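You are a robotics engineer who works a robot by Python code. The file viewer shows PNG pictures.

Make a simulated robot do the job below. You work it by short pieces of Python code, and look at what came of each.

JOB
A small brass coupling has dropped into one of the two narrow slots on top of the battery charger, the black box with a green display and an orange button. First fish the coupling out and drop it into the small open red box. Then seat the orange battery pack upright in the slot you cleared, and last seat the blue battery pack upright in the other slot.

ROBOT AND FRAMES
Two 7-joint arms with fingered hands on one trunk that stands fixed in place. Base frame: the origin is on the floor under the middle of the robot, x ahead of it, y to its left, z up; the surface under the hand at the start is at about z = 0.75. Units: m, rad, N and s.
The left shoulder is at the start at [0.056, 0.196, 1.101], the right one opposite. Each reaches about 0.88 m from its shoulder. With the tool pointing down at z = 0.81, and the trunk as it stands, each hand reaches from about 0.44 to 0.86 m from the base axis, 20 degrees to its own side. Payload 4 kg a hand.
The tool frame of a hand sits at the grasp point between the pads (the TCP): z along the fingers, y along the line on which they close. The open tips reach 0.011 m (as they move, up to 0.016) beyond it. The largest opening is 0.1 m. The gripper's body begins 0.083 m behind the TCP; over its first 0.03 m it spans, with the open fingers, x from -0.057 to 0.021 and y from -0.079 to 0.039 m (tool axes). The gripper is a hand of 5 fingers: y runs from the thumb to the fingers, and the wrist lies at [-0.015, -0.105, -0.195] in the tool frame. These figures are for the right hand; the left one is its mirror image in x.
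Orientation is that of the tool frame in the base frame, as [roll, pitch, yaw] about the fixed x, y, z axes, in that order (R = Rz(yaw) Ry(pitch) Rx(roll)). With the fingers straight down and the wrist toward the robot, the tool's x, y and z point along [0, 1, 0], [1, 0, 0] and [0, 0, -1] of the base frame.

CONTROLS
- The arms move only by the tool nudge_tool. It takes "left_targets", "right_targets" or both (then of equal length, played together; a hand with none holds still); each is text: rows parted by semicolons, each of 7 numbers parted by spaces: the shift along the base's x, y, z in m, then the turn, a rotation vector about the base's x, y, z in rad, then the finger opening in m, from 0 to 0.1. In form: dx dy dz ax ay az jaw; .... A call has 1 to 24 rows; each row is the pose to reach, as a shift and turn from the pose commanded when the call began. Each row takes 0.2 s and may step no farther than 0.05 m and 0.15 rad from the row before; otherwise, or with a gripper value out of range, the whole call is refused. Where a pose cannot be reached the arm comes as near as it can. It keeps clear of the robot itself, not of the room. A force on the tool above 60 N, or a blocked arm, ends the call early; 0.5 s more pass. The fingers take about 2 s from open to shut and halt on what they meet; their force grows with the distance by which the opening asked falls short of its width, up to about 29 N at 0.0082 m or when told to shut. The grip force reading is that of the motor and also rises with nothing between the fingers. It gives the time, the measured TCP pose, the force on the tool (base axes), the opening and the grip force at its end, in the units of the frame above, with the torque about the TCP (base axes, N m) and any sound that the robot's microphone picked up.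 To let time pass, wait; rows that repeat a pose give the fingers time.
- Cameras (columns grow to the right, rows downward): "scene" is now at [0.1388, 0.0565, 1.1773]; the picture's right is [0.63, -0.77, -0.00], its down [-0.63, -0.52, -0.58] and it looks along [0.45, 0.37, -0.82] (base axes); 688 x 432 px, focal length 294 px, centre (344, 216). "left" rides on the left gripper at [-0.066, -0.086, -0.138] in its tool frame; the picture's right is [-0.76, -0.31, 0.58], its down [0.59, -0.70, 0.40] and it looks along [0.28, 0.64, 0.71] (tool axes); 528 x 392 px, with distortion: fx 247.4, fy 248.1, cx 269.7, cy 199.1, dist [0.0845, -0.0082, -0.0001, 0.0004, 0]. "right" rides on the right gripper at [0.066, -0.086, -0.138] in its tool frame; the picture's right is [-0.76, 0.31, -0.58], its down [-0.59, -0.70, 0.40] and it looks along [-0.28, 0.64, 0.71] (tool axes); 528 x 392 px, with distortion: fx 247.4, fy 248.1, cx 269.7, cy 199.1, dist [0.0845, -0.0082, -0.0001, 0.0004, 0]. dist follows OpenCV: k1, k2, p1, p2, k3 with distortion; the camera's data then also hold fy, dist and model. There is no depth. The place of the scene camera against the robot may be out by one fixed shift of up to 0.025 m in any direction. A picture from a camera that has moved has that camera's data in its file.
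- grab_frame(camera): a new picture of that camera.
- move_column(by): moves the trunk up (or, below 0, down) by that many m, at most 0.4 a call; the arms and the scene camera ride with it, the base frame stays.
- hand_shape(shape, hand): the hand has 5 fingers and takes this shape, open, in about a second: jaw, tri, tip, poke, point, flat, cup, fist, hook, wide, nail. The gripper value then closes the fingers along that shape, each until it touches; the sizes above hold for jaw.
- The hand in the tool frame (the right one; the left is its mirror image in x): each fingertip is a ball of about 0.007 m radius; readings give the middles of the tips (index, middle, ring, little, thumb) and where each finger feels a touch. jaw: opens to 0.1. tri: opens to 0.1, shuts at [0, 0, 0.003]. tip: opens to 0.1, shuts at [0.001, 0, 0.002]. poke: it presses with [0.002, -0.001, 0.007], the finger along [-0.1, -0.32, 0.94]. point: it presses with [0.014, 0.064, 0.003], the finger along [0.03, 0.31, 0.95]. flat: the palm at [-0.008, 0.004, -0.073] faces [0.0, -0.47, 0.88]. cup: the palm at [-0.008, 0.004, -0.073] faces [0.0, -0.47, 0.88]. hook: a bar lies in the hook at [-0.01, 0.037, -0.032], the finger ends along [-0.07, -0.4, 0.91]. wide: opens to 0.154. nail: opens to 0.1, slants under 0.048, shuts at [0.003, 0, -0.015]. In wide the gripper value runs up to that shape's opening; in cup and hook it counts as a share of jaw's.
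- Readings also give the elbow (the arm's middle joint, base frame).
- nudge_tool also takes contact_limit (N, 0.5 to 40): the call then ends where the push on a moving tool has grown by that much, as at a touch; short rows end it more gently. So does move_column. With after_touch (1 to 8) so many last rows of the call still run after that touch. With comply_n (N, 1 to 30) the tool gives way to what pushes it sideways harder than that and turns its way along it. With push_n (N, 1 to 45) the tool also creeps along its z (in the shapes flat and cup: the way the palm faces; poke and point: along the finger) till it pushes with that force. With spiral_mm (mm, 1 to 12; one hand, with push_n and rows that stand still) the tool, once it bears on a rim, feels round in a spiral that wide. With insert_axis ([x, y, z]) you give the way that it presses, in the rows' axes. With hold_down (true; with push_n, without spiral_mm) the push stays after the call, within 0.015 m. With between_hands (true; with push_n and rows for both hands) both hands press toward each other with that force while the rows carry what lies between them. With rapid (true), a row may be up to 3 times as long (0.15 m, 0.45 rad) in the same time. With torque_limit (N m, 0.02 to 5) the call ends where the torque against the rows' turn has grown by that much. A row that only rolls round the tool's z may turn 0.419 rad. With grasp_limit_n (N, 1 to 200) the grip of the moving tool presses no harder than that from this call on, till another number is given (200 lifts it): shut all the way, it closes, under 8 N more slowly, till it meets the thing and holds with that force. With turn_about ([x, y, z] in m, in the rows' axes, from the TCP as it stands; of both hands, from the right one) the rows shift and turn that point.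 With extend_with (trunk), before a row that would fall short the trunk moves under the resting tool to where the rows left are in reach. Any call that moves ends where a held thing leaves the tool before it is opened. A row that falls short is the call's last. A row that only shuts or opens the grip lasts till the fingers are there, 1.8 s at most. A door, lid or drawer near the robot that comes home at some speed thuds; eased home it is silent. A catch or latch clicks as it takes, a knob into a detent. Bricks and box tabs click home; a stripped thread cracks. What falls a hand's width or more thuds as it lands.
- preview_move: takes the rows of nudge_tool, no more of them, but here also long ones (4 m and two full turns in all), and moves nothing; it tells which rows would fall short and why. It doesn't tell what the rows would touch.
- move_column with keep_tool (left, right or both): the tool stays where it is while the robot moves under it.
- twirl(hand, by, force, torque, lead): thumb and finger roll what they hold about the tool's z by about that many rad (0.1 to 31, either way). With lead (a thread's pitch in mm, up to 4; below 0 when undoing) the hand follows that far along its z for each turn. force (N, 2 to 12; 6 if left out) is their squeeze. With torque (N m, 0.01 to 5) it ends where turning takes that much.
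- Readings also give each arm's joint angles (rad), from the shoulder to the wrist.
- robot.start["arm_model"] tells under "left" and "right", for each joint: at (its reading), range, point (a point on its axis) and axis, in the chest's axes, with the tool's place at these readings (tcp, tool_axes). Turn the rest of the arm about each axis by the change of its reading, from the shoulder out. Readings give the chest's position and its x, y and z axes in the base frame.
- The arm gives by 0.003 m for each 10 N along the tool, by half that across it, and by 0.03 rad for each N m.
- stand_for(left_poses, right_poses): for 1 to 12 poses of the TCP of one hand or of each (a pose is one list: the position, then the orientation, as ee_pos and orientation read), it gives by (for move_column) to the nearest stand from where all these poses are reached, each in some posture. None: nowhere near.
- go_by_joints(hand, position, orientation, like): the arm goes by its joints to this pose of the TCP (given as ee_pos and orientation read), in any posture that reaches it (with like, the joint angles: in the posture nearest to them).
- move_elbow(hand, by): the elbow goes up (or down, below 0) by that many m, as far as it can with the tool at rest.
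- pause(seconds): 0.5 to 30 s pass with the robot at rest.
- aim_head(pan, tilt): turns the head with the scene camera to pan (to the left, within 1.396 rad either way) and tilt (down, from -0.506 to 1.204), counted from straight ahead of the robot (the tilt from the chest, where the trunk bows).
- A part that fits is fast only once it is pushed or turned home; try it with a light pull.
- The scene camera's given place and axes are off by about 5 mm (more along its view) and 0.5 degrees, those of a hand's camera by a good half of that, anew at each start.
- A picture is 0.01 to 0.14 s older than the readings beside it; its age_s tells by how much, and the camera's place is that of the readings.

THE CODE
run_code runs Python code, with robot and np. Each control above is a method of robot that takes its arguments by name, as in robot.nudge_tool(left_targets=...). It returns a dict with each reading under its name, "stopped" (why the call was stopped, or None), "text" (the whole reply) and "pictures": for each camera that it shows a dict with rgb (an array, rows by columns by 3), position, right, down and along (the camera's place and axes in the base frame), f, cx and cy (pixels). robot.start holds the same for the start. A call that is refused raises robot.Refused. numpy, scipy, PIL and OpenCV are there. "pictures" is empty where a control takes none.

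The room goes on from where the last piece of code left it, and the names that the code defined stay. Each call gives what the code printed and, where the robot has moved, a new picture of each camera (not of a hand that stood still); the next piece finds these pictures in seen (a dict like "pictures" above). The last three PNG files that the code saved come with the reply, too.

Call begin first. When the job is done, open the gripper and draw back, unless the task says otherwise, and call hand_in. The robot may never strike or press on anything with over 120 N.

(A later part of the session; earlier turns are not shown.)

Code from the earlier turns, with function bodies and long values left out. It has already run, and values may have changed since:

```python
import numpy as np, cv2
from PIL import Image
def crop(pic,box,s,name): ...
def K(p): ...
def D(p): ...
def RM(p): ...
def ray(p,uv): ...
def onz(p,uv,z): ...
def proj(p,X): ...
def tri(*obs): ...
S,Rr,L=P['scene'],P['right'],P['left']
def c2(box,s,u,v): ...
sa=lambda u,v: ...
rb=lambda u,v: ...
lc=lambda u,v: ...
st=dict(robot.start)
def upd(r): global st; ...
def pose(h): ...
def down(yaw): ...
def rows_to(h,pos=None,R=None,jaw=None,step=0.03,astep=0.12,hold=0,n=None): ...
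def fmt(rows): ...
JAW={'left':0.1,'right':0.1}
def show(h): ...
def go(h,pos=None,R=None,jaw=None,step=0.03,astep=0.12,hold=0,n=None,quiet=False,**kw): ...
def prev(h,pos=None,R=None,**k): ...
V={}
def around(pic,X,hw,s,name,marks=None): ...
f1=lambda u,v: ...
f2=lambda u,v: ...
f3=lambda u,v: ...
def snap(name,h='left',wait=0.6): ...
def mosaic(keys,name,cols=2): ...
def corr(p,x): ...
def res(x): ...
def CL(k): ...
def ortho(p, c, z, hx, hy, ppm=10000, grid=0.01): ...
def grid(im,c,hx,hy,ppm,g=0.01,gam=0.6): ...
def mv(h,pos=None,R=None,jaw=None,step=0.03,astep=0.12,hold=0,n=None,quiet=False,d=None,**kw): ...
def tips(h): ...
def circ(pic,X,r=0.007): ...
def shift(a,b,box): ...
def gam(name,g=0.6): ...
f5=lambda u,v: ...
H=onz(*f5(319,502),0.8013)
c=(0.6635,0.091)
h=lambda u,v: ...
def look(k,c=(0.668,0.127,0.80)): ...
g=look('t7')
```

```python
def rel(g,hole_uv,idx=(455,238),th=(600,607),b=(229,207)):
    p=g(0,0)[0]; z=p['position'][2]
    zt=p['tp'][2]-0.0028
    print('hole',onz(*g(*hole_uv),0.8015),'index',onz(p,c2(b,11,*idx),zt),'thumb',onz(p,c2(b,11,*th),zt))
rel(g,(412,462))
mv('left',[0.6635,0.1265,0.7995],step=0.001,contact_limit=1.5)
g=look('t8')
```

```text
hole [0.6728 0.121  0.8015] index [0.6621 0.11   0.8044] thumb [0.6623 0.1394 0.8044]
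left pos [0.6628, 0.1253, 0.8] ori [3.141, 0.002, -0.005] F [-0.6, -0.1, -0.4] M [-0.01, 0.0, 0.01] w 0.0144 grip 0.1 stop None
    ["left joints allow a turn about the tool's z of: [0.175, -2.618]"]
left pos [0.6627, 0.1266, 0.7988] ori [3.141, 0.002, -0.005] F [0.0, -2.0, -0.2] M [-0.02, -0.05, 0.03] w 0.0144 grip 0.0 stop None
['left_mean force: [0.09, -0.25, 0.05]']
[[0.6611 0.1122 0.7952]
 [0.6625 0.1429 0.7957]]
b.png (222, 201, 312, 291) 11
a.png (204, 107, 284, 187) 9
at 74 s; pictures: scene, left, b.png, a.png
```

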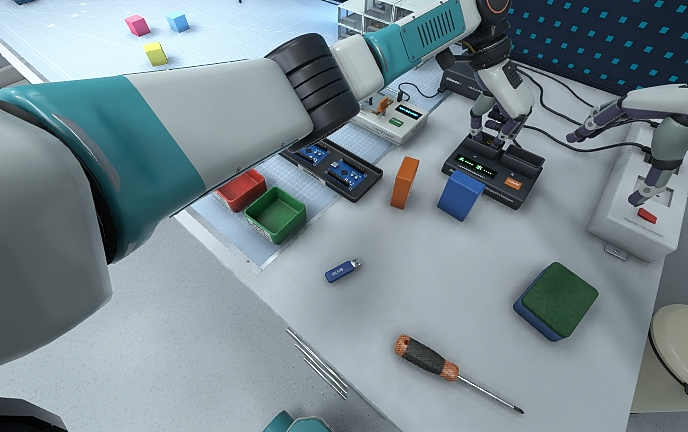

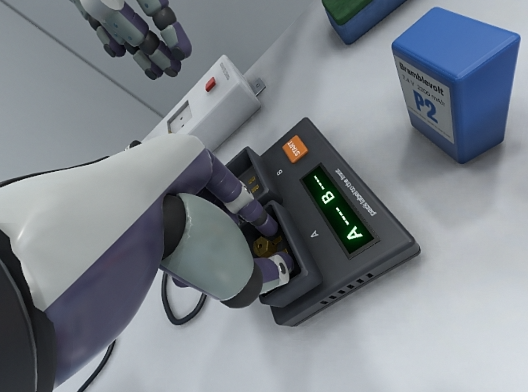

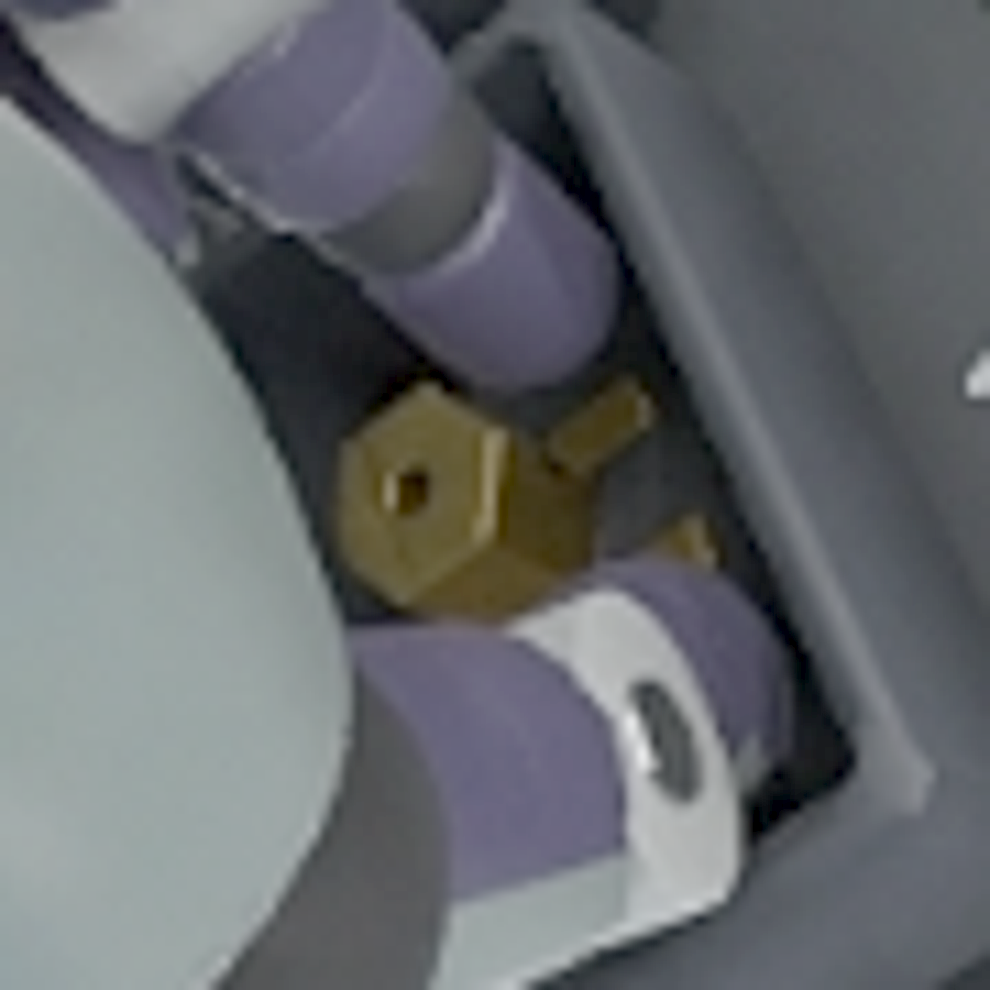

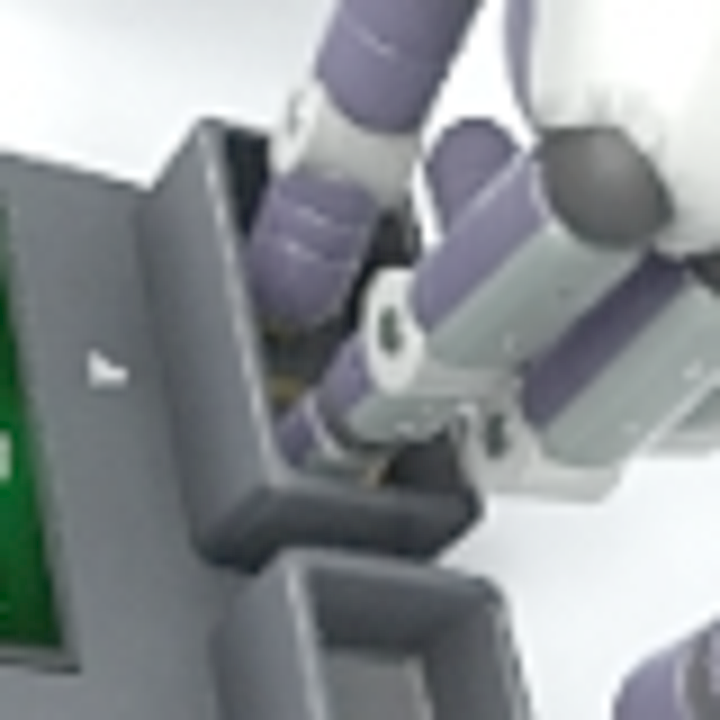

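```python
rel(g,(410,491))
mv('left',d=[0,-0.0012,0],step=0.0004,contact_limit=1.5)
upd(robot.pause(seconds=0.6)); print([l for l in st['text'].split('\n') if 'touch' in l or 'left_mean' in l])
mv('left',d=[0.005,0,0],step=0.001,contact_limit=1.5)
g=look('t9')
```

```text
hole [0.6737 0.1222 0.8015] index [0.6626 0.112  0.7962] thumb [0.6628 0.1414 0.7962]
left pos [0.6638, 0.1253, 0.7991] ori [3.141, 0.002, -0.005] F [-0.1, -0.1, -0.9] M [0.01, -0.02, -0.01] w 0.0145 grip 0.1 stop None
    ["left joints allow a turn about the tool's z of: [0.175, -2.618]"]
['left_mean force: [0.04, -0.23, 0.12]']
left pos [0.6677, 0.1251, 0.7992] ori [3.141, 0.002, -0.005] F [0.3, -0.5, 0.0] M [0.04, 0.0, -0.01] w 0.0144 grip 0.0 stop None
    ['left_touch: [[-0.0012, 0.0206, -0.0032], -, -, -, -]', "left joints allow a turn about the tool's z of: [0.175, -2.443]"]
left pos [0.6675, 0.1247, 0.7991] ori [3.141, 0.002, -0.007] F [-0.1, 0.3, -0.6] M [-0.02, -0.01, -0.04] w 0.0151 grip 0.0 stop None
['left_mean force: [-0.04, 0.78, 0.32]']
[[0.6659 0.1103 0.7955]
 [0.6673 0.141  0.796 ]]
b.png (230, 198, 320, 288) 11
a.png (204, 106, 284, 186) 9
at 78 s; pictures: scene, left, b.png, a.png
```

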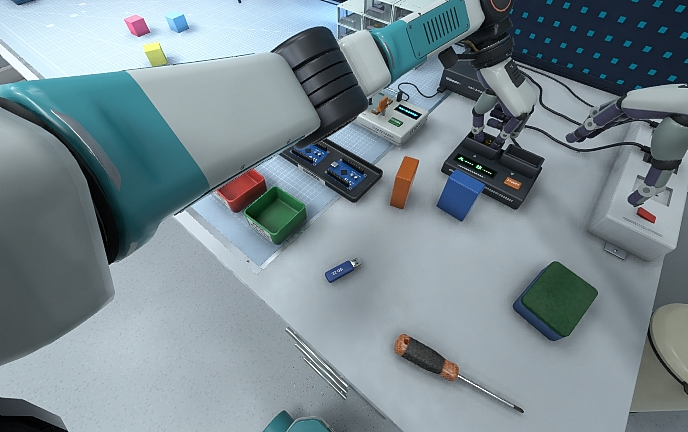

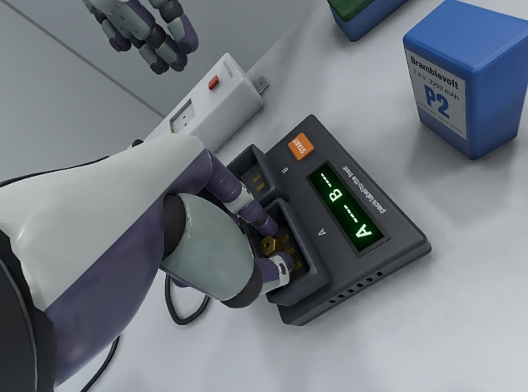

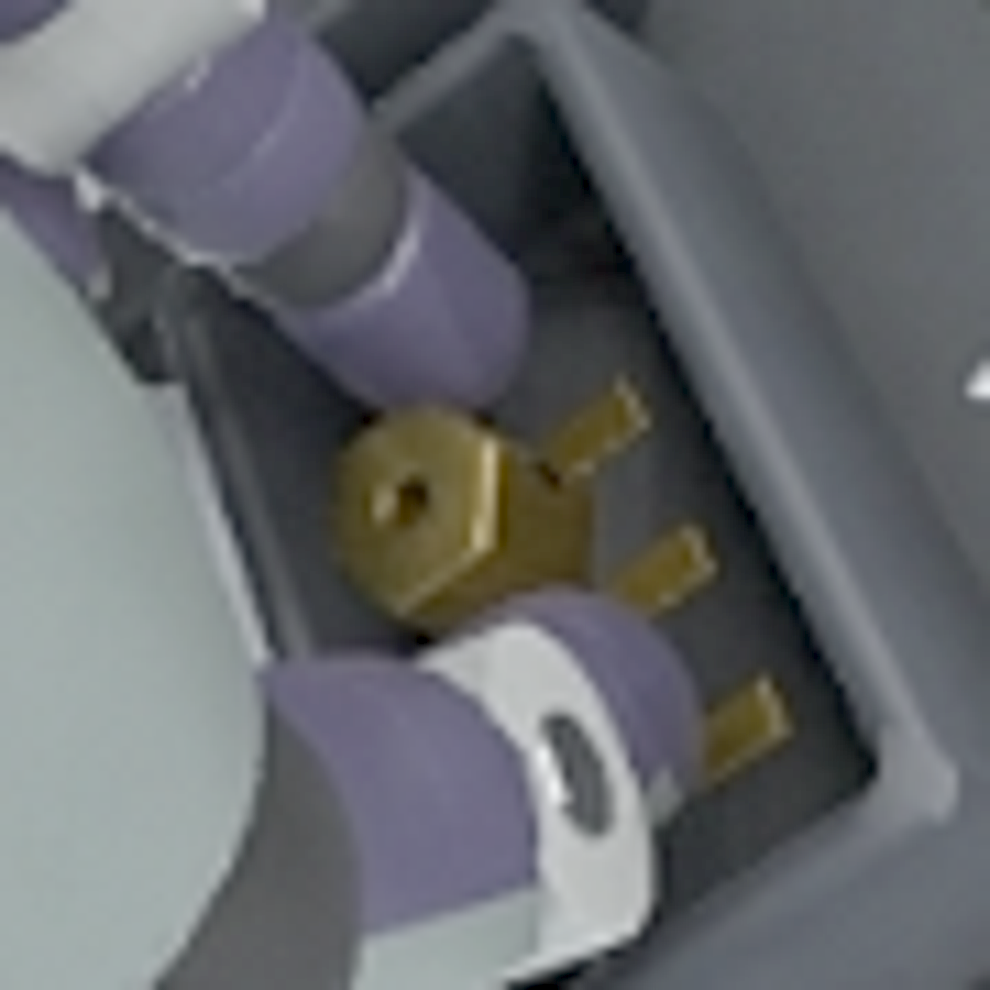

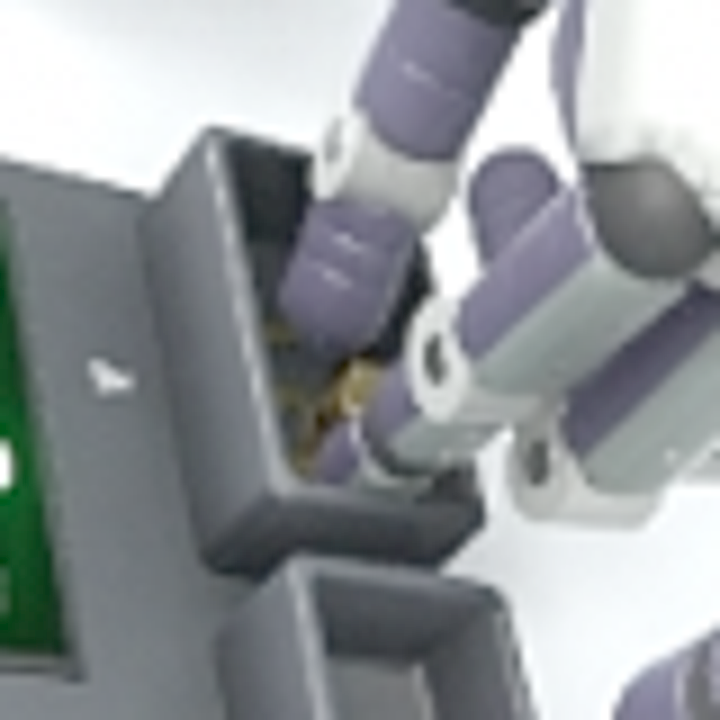

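```python
rel(g,(403,500))
mv('left',d=[0.0048,0,0],step=0.0008,contact_limit=1.8)
g=look('t10')
```

```text
hole [0.6739 0.1228 0.8015] index [0.6692 0.1105 0.7964] thumb [0.6693 0.1398 0.7964]
left pos [0.6733, 0.1251, 0.7989] ori [3.142, 0.003, -0.007] F [-0.3, 0.5, 0.6] M [0.02, 0.03, 0.02] w 0.014 grip 0.5 stop None
    ['left_touch: [[0.0, 0.0164, -0.0011], -, -, -, [0.0036, -0.0102, 0.0005]]', "left joints allow a turn about the tool's z of: [0.175, -2.443]"]
left pos [0.6724, 0.1255, 0.8] ori [-3.14, 0.002, -0.007] F [-1.0, -0.4, 0.2] M [0.01, 0.02, 0.04] w 0.015 grip 0.0 stop None
['left_mean force: [-0.34, 0.19, -0.08]', 'left_touch: [-, -, -, -, [0.0074, -0.019, -0.0022]]']
[[0.6717 0.1109 0.7965]
 [0.6712 0.1403 0.797 ]]
b.png (233, 195, 323, 285) 11
a.png (204, 107, 284, 187) 9
at 81 s; pictures: scene, left, b.png, a.png
```

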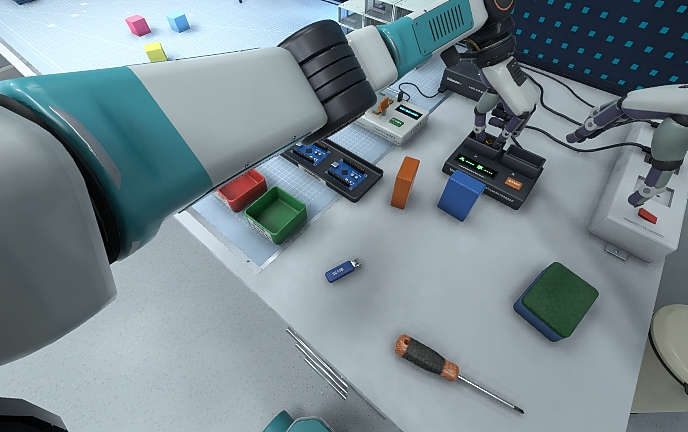

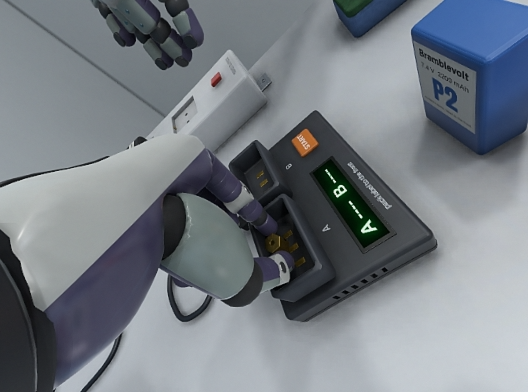

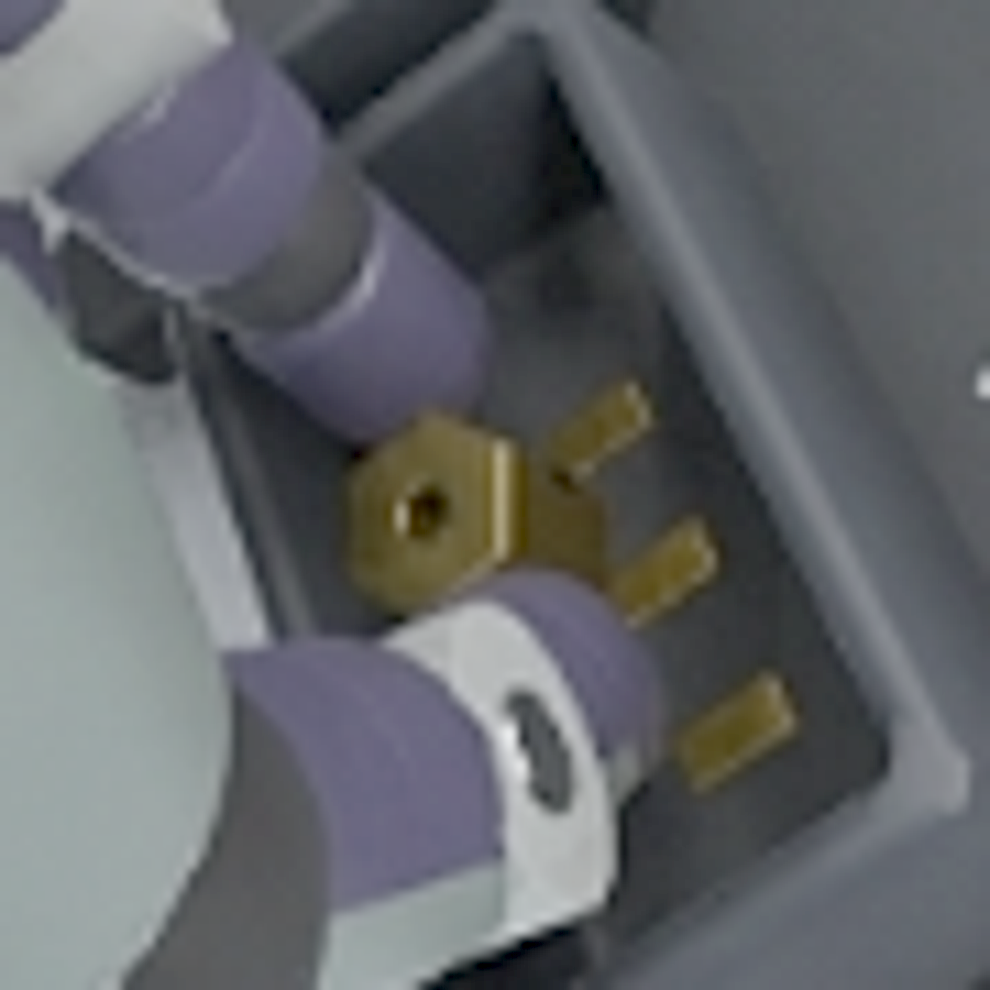

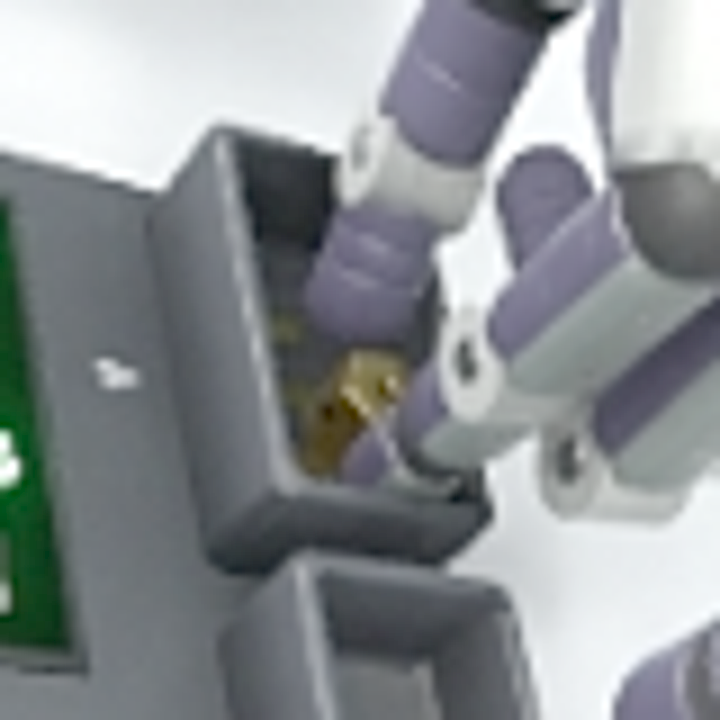

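```python
rel(g,(424,512))
mv('left',jaw=0.0,hold=3,grasp_limit_n=5)
g=look('t11')
```

```text
hole [0.6725 0.1247 0.8015] index [0.6717 0.1117 0.7971] thumb [0.6718 0.141  0.7971]
left pos [0.6725, 0.1251, 0.7982] ori [3.141, 0.003, -0.005] F [-1.4, 0.2, 0.6] M [0.01, -0.02, 0.02] w 0.0186 grip 2.5 stop None
    ['left_touch: [[0.0004, 0.007, 0.0022], -, -, -, [0.0, -0.0074, 0.0016]]', "left joints allow a turn about the tool's z of: [0.175, -2.443]"]
left pos [0.6725, 0.125, 0.7982] ori [3.141, 0.003, -0.005] F [0.0, -0.1, 0.2] M [-0.02, 0.02, 0.01] w 0.0189 grip 2.8 stop None
['left_mean force: [-0.32, -0.25, 0.35]', 'left_touch: [[-0.0001, 0.0071, 0.0032], -, -, -, [0.0007, -0.007, 0.0022]]']
[[0.6715 0.1134 0.7955]
 [0.6712 0.1372 0.7953]]
b.png (234, 194, 324, 284) 11
a.png (205, 107, 285, 187) 9
at 83 s; pictures: scene, left, b.png, a.png
```

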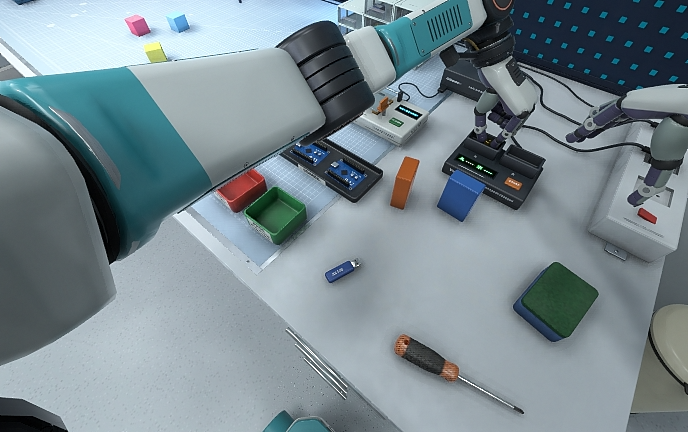

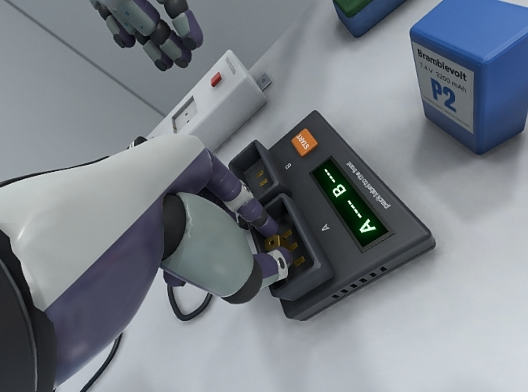

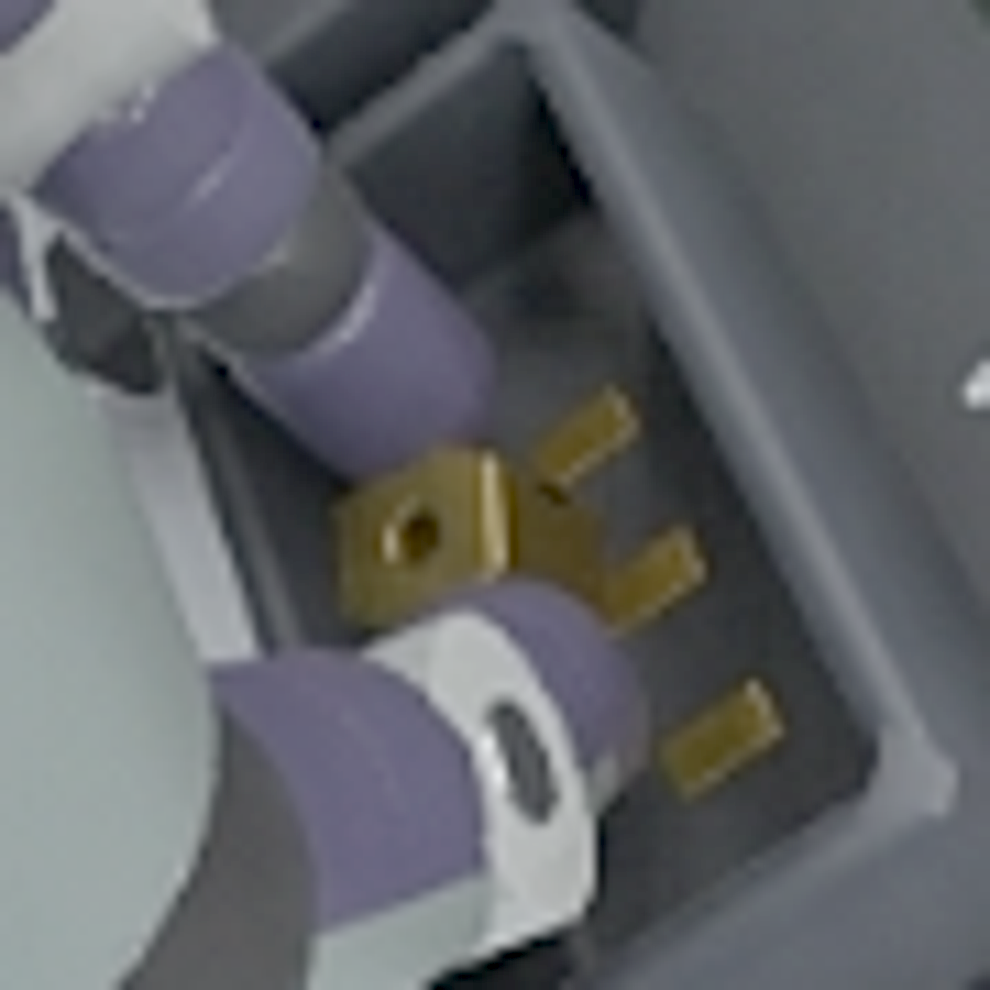

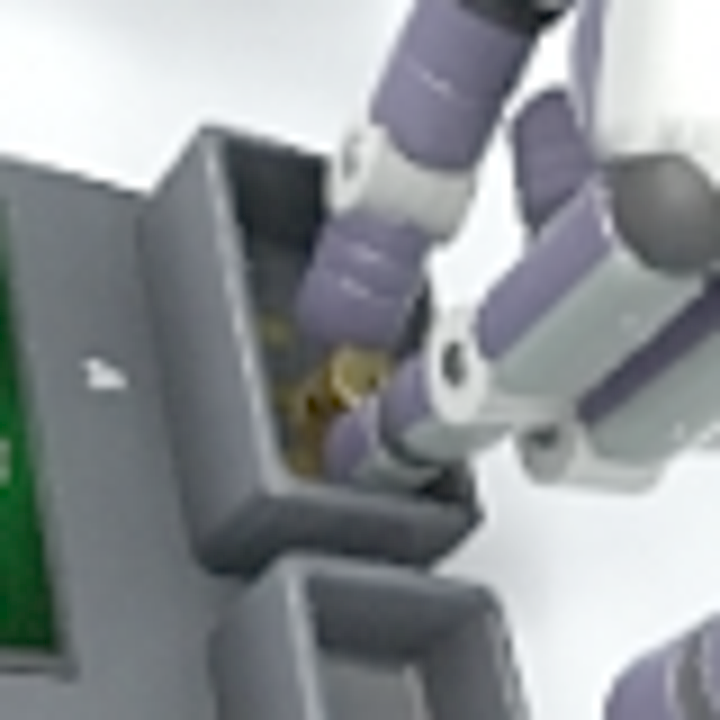

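```python
mv('left',d=[-0.002,0.001,0.002],step=0.001,contact_limit=3)
mv('left',d=[0,0,0.05],step=0.006)
g=look('t12',c=pose('left')[0])
```

```text
left pos [0.6708, 0.1253, 0.8013] ori [3.141, 0.003, -0.005] F [-0.7, 0.0, 0.1] M [-0.01, -0.01, -0.01] w 0.0188 grip 3.5 stop None
    ['left_touch: [[0.0004, 0.0075, 0.0027], -, -, -, [-0.0006, -0.0058, 0.0027]]', "left joints allow a turn about the tool's z of: [0.175, -2.618]"]
left pos [0.6709, 0.1262, 0.8514] ori [3.141, 0.002, -0.005] F [-0.5, 0.0, -0.2] M [-0.01, 0.01, -0.01] w 0.0186 grip 3.0 stop None
    ['left_touch: [[-0.0013, 0.0073, 0.0032], -, -, -, [-0.0023, -0.0058, 0.0028]]', "left joints allow a turn about the tool's z of: [0.175, -3.491]"]
left pos [0.6723, 0.1263, 0.8522] ori [-3.141, 0.004, -0.007] F [-0.2, 0.3, -0.7] M [-0.01, 0.02, 0.01] w 0.0186 grip 2.5 stop None
['left_mean force: [0.11, -0.32, 0.04]', 'left_touch: [[-0.0011, 0.0067, 0.0035], -, -, -, [-0.0025, -0.006, 0.0025]]']
[[0.6705 0.1142 0.8493]
 [0.671  0.1385 0.8493]]
b.png (226, 196, 316, 286) 11
a.png (228, 84, 308, 164) 9
at 88 s; pictures: scene, left, b.png, a.png
```

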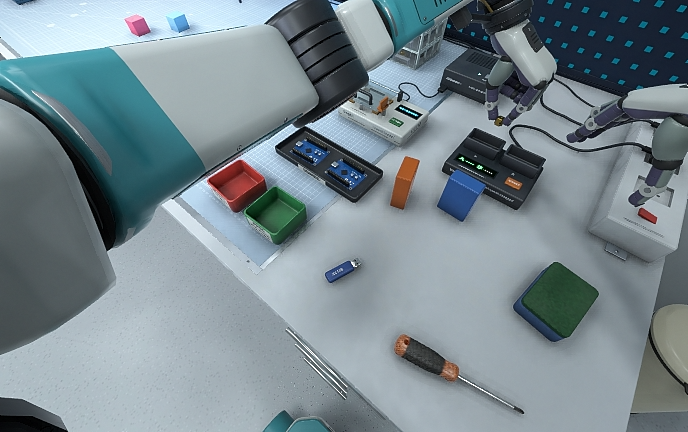

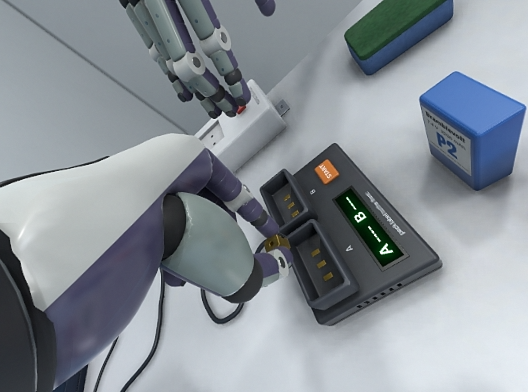

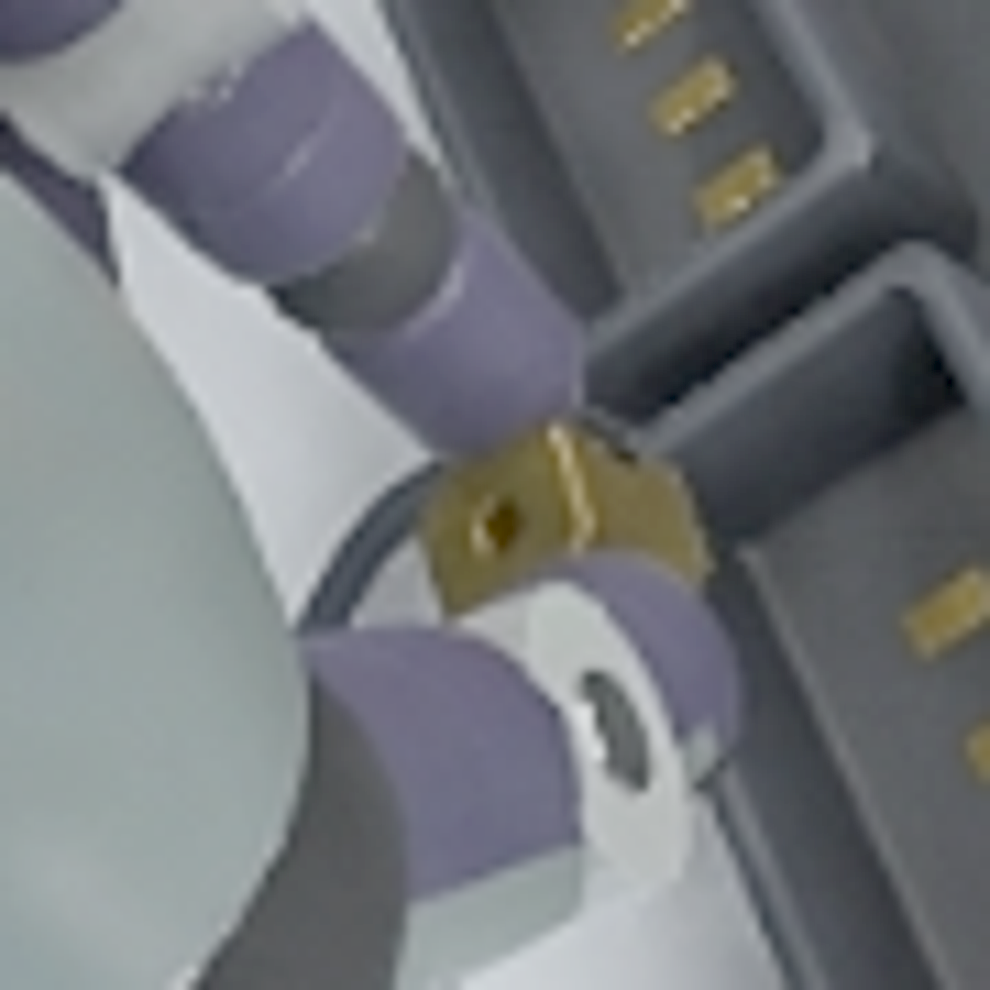

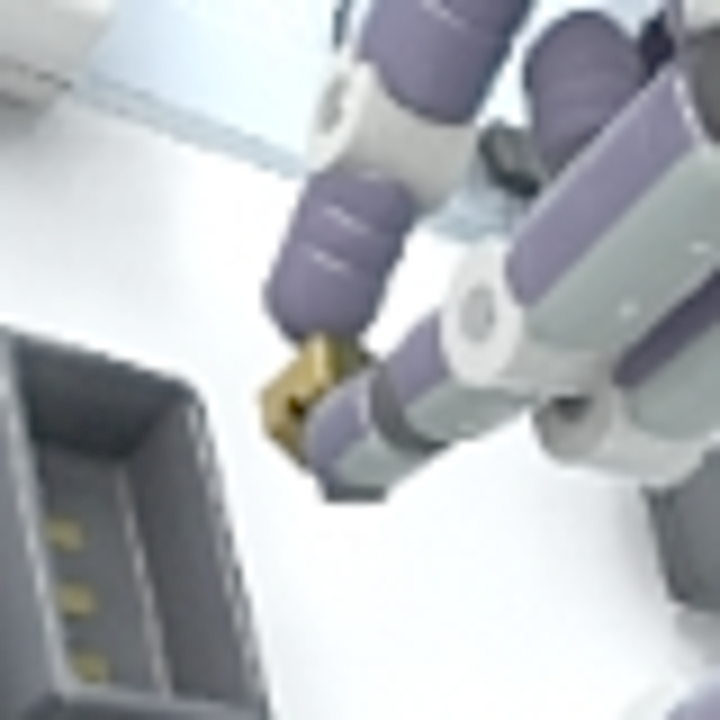

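```python
print('scene START',onz(S,sa(725,425)[1],0.7865),'hole',onz(S,sa(582,215)[1],0.8013))
print('red rim corners',[onz(S,uv,0.785) for uv in [(206,179),(241,159),(266,178),(232,201)]])
mv('left',d=[0,0,0.05],step=0.015,quiet=True)
prev('left',[0.31,0.43,0.90],down(0.7),jaw=0.0)
```

```text
scene START [0.5944 0.0431 0.7865] hole [0.6467 0.1252 0.8013]
red rim corners [array([0.2587, 0.4747, 0.785 ]), array([0.3311, 0.4664, 0.785 ]), array([0.3284, 0.3935, 0.785 ]), array([0.2565, 0.3985, 0.785 ])]
every row is in reach
left fingertips at the last pose, as now bent (base frame): [[0.316, 0.417, 0.898], [0.306, 0.444, 0.942], [0.315, 0.456, 0.949], [0.323, 0.461, 0.957], [0.301, 0.436, 0.898]]
at 89 s; pictures: scene, left
```

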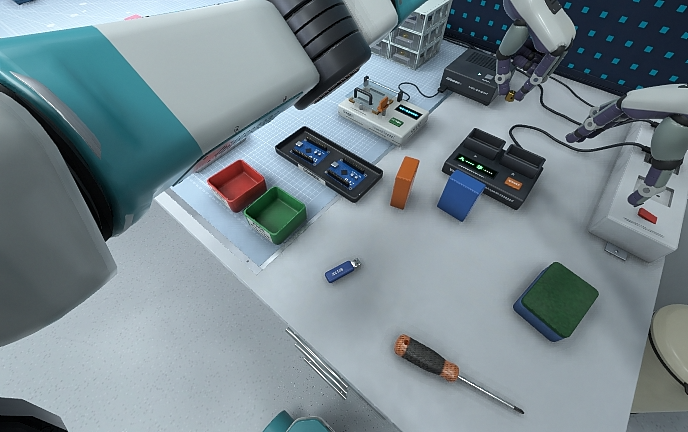

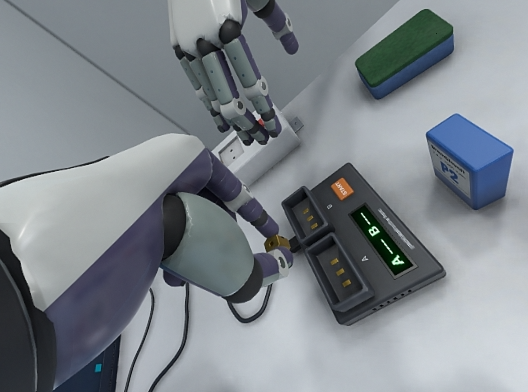

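```python
mv('left',[0.49,0.29,0.90],down(0.35),step=0.02)
snap('w0')
mv('left',[0.315,0.44,0.88],down(0.7),step=0.02)
snap('w1')
Image.fromarray(V['w0']['rgb']).resize((1056,784),Image.BICUBIC).save('a.png')
Image.fromarray(V['w1']['rgb']).resize((1056,784),Image.BICUBIC).save('b.png')
```

```text
left pos [0.4912, 0.29, 0.9006] ori [-3.14, 0.002, 0.342] F [-0.6, -0.4, 0.3] M [0.02, -0.03, 0.04] w 0.0182 grip 2.9 stop None
    ['left_touch: [[-0.0013, 0.006, 0.0025], -, -, -, [-0.0019, -0.0061, 0.0023]]', "left joints allow a turn about the tool's z of: [2.443, -3.316]"]
left pos [0.3152, 0.4395, 0.8802] ori [-3.136, -0.001, 0.696] F [-0.3, -0.2, -0.2] M [-0.01, 0.0, -0.02] w 0.008 grip 2.8 stop None
    ['left_touch: [[-0.0006, 0.0057, 0.0034], -, -, -, [-0.001, -0.0062, 0.0021]]', "left joints allow a turn about the tool's z of: [2.618, -1.222]"]
at 96 s; pictures: scene, left, a.png, b.png
```

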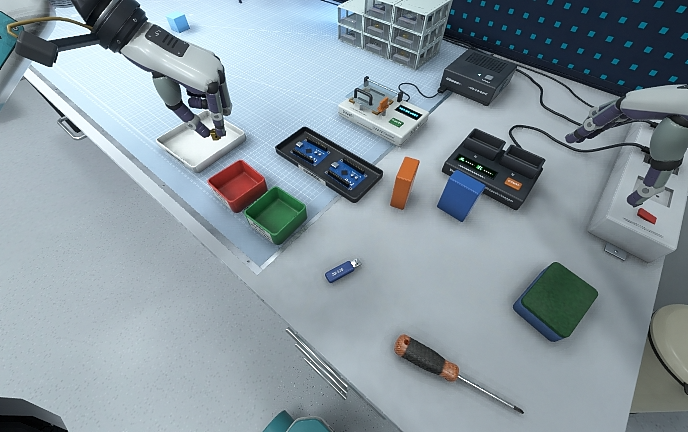

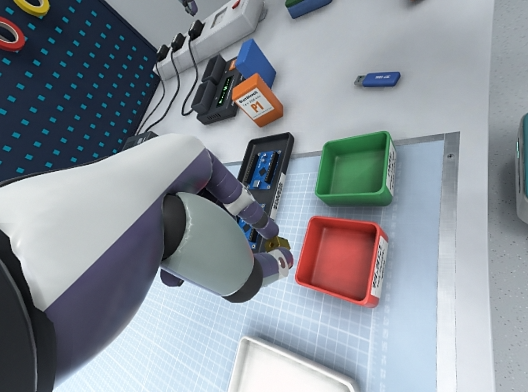

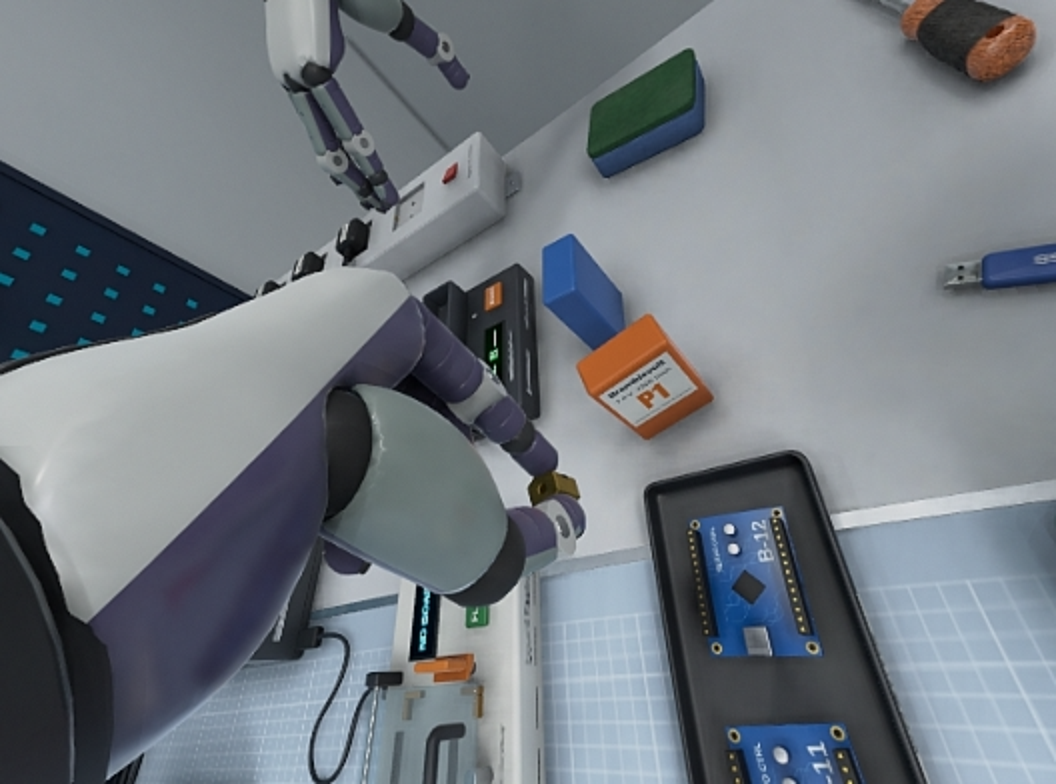

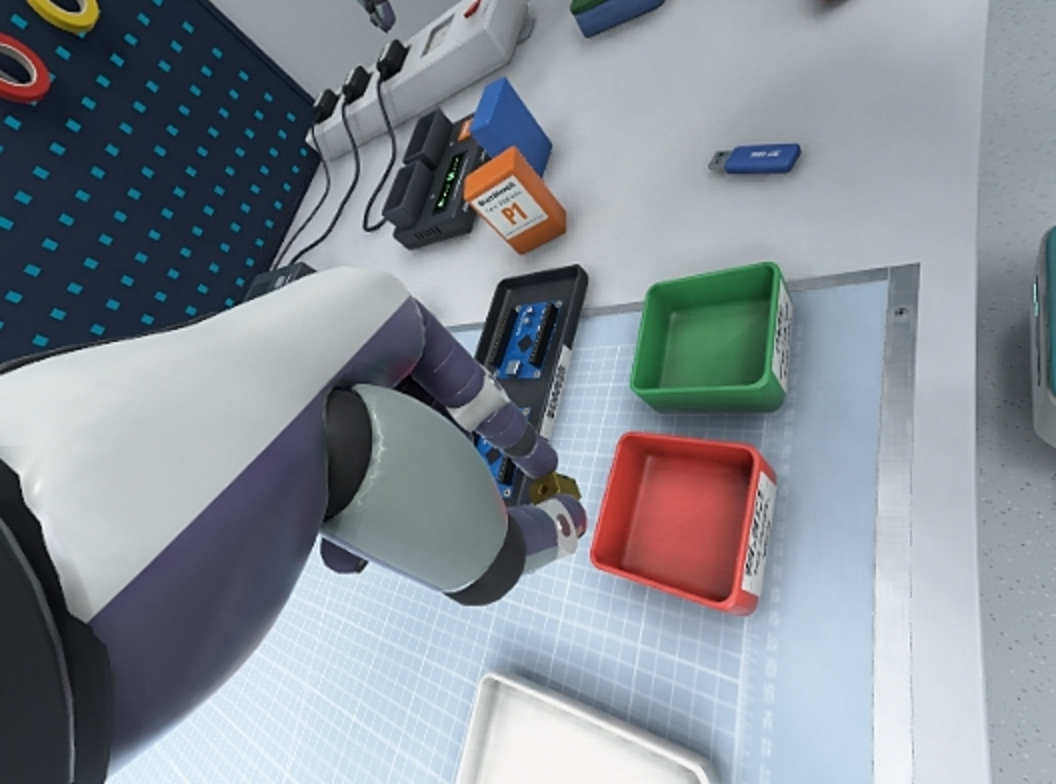

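```python
p=CL('w1')
cs=[onz(p,(u/2,v/2),0.787) for u,v in [(622,431),(762,446),(735,615),(588,562)]]
print(cs,np.mean(cs,0))
S2=dict(S); S2['position']=S['position']+np.array([0.018,0.003,0])
for a,b in zip([(622,431),(762,446),(735,615),(588,562)],[(266,178),(232,201),(206,179),(241,159)]): print(tri((p,(a[0]/2,a[1]/2)),(S2,b)))
c=np.mean(cs,0)
mv('left',[c[0],c[1],0.81],step=0.012)
mv('left',[c[0],c[1],0.775],step=0.004,contact_limit=2.5)
snap('w2')
```

```text
[array([0.3447, 0.3865, 0.787 ]), array([0.271 , 0.3903, 0.787 ]), array([0.2748, 0.4647, 0.787 ]), array([0.3491, 0.4591, 0.787 ])] [0.3099 0.4251 0.787 ]
(array([0.3415, 0.3887, 0.7937]), [0.0007, 0.0007])
(array([0.2702, 0.3927, 0.7948]), [0.0013, 0.0013])
(array([0.2724, 0.4647, 0.797 ]), [0.0006, 0.0006])
(array([0.3444, 0.4594, 0.7946]), [0.0, 0.0])
left pos [0.3092, 0.4251, 0.811] ori [-3.136, -0.001, 0.696] F [-0.1, 0.5, 0.6] M [0.0, 0.02, 0.0] w 0.008 grip 2.6 stop None
    ['left_touch: [[-0.0005, 0.006, 0.0022], -, -, -, [-0.0011, -0.0057, 0.0034]]', "left joints allow a turn about the tool's z of: [2.793, -1.396]"]
left pos [0.3099, 0.4244, 0.776] ori [-3.136, -0.001, 0.696] F [0.3, 0.0, 0.1] M [0.02, -0.04, 0.01] w 0.008 grip 2.5 stop None
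    ['left_touch: [[-0.0014, 0.0061, 0.0026], -, -, -, [-0.0003, -0.0064, 0.0027]]', "left joints allow a turn about the tool's z of: [2.793, -5.76]"]
at 101 s; pictures: scene, left
```

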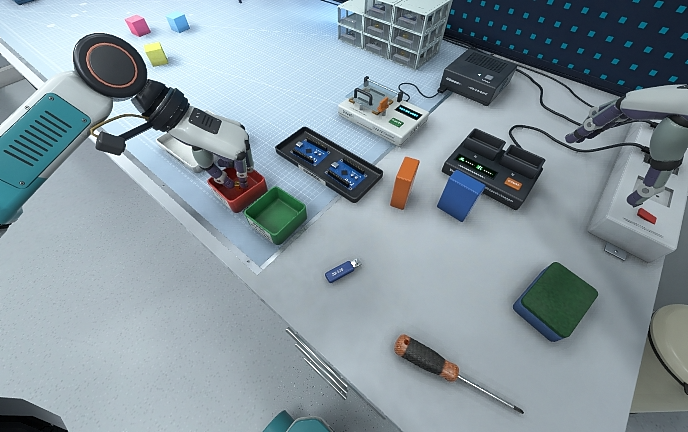

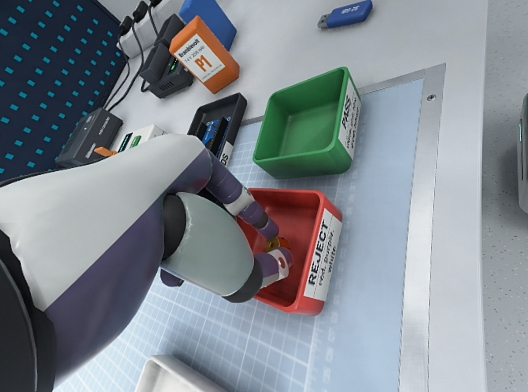

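```python
mv('left',jaw=0.022,hold=4)
mv('left',d=[0,0,0.10],step=0.012)
snap('w3')
around(CL('w3'),[0.31,0.425,0.77],70,6,'a.png')
```

```text
left pos [0.3101, 0.4245, 0.776] ori [-3.136, -0.001, 0.696] F [-1.0, 0.8, 0.0] M [0.0, 0.0, -0.02] w 0.0206 grip 0.2 stop None
    ["left joints allow a turn about the tool's z of: [2.793, -5.76]"]
left pos [0.3106, 0.4261, 0.8767] ori [-3.136, -0.003, 0.696] F [0.6, -0.3, -0.8] M [0.0, 0.0, 0.02] w 0.0211 grip 0.0 stop None
    ["left joints allow a turn about the tool's z of: [2.793, -1.047]"]
a.png (263, 199, 403, 339) 6
at 105 s; pictures: scene, left, a.png
```

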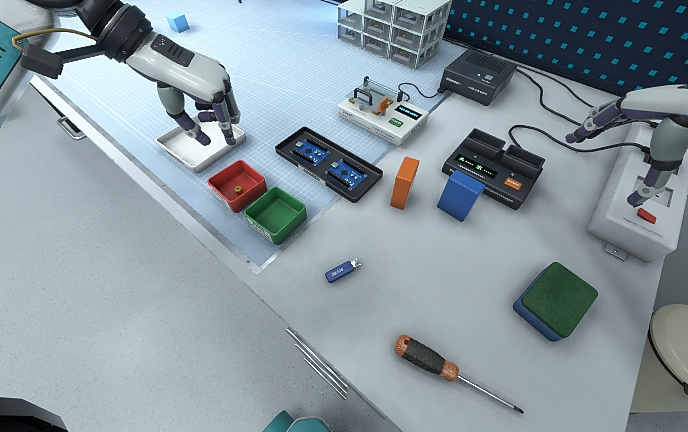

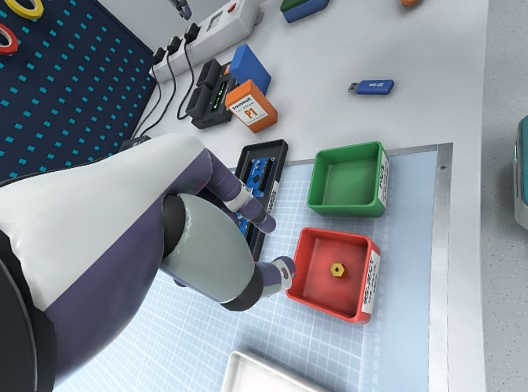

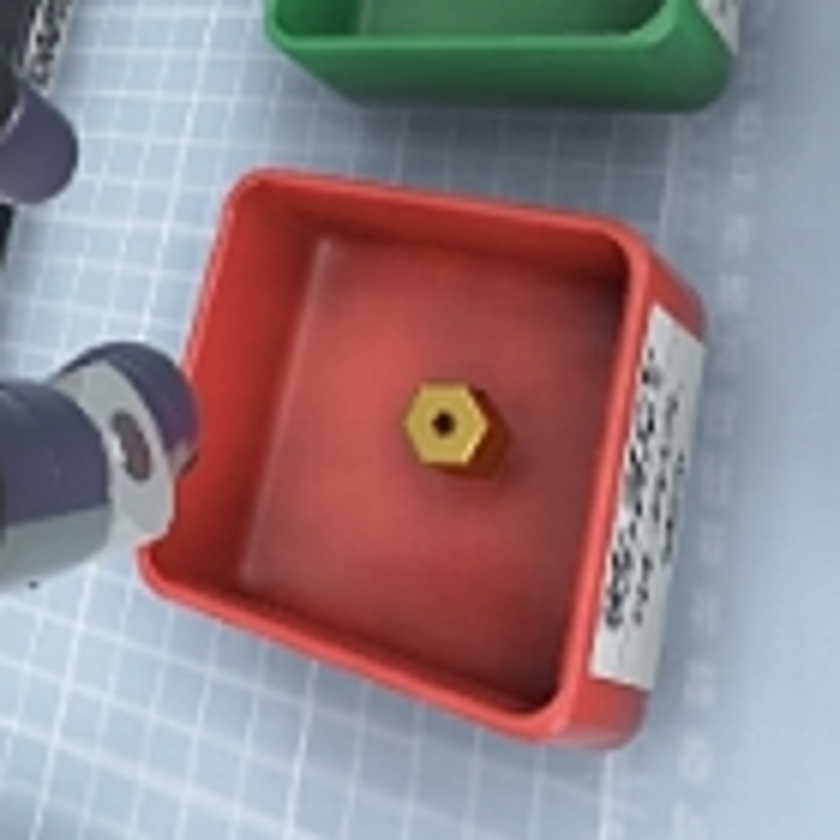

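```python
mv('left',[0.50,0.24,0.90],down(0.9),quiet=True)
upd(robot.hand_shape(shape='jaw',hand='left')); JAW['left']=0.1
snap('p0')
mv('left',[0.53,0.15,0.90],down(0.1),quiet=True); snap('p1')
mv('left',[0.47,0.22,0.90],down(1.7),quiet=True); snap('p2')
def mask(p,col):
    h=cv2.cvtColor(p['rgb'],cv2.COLOR_RGB2HSV).astype(int)
    if col=='o': m=(h[...,0]>=4)&(h[...,0]<=22)&(h[...,1]>110)&(h[...,2]>50)
    else: m=(h[...,0]>=100)&(h[...,0]<=116)&(h[...,1]>105)&(h[...,2]>40)
    return m
mosaic(['p0','p1','p2','c5'],'m1.png')
```

```text
at 116 s; pictures: scene, left, m1.png
```

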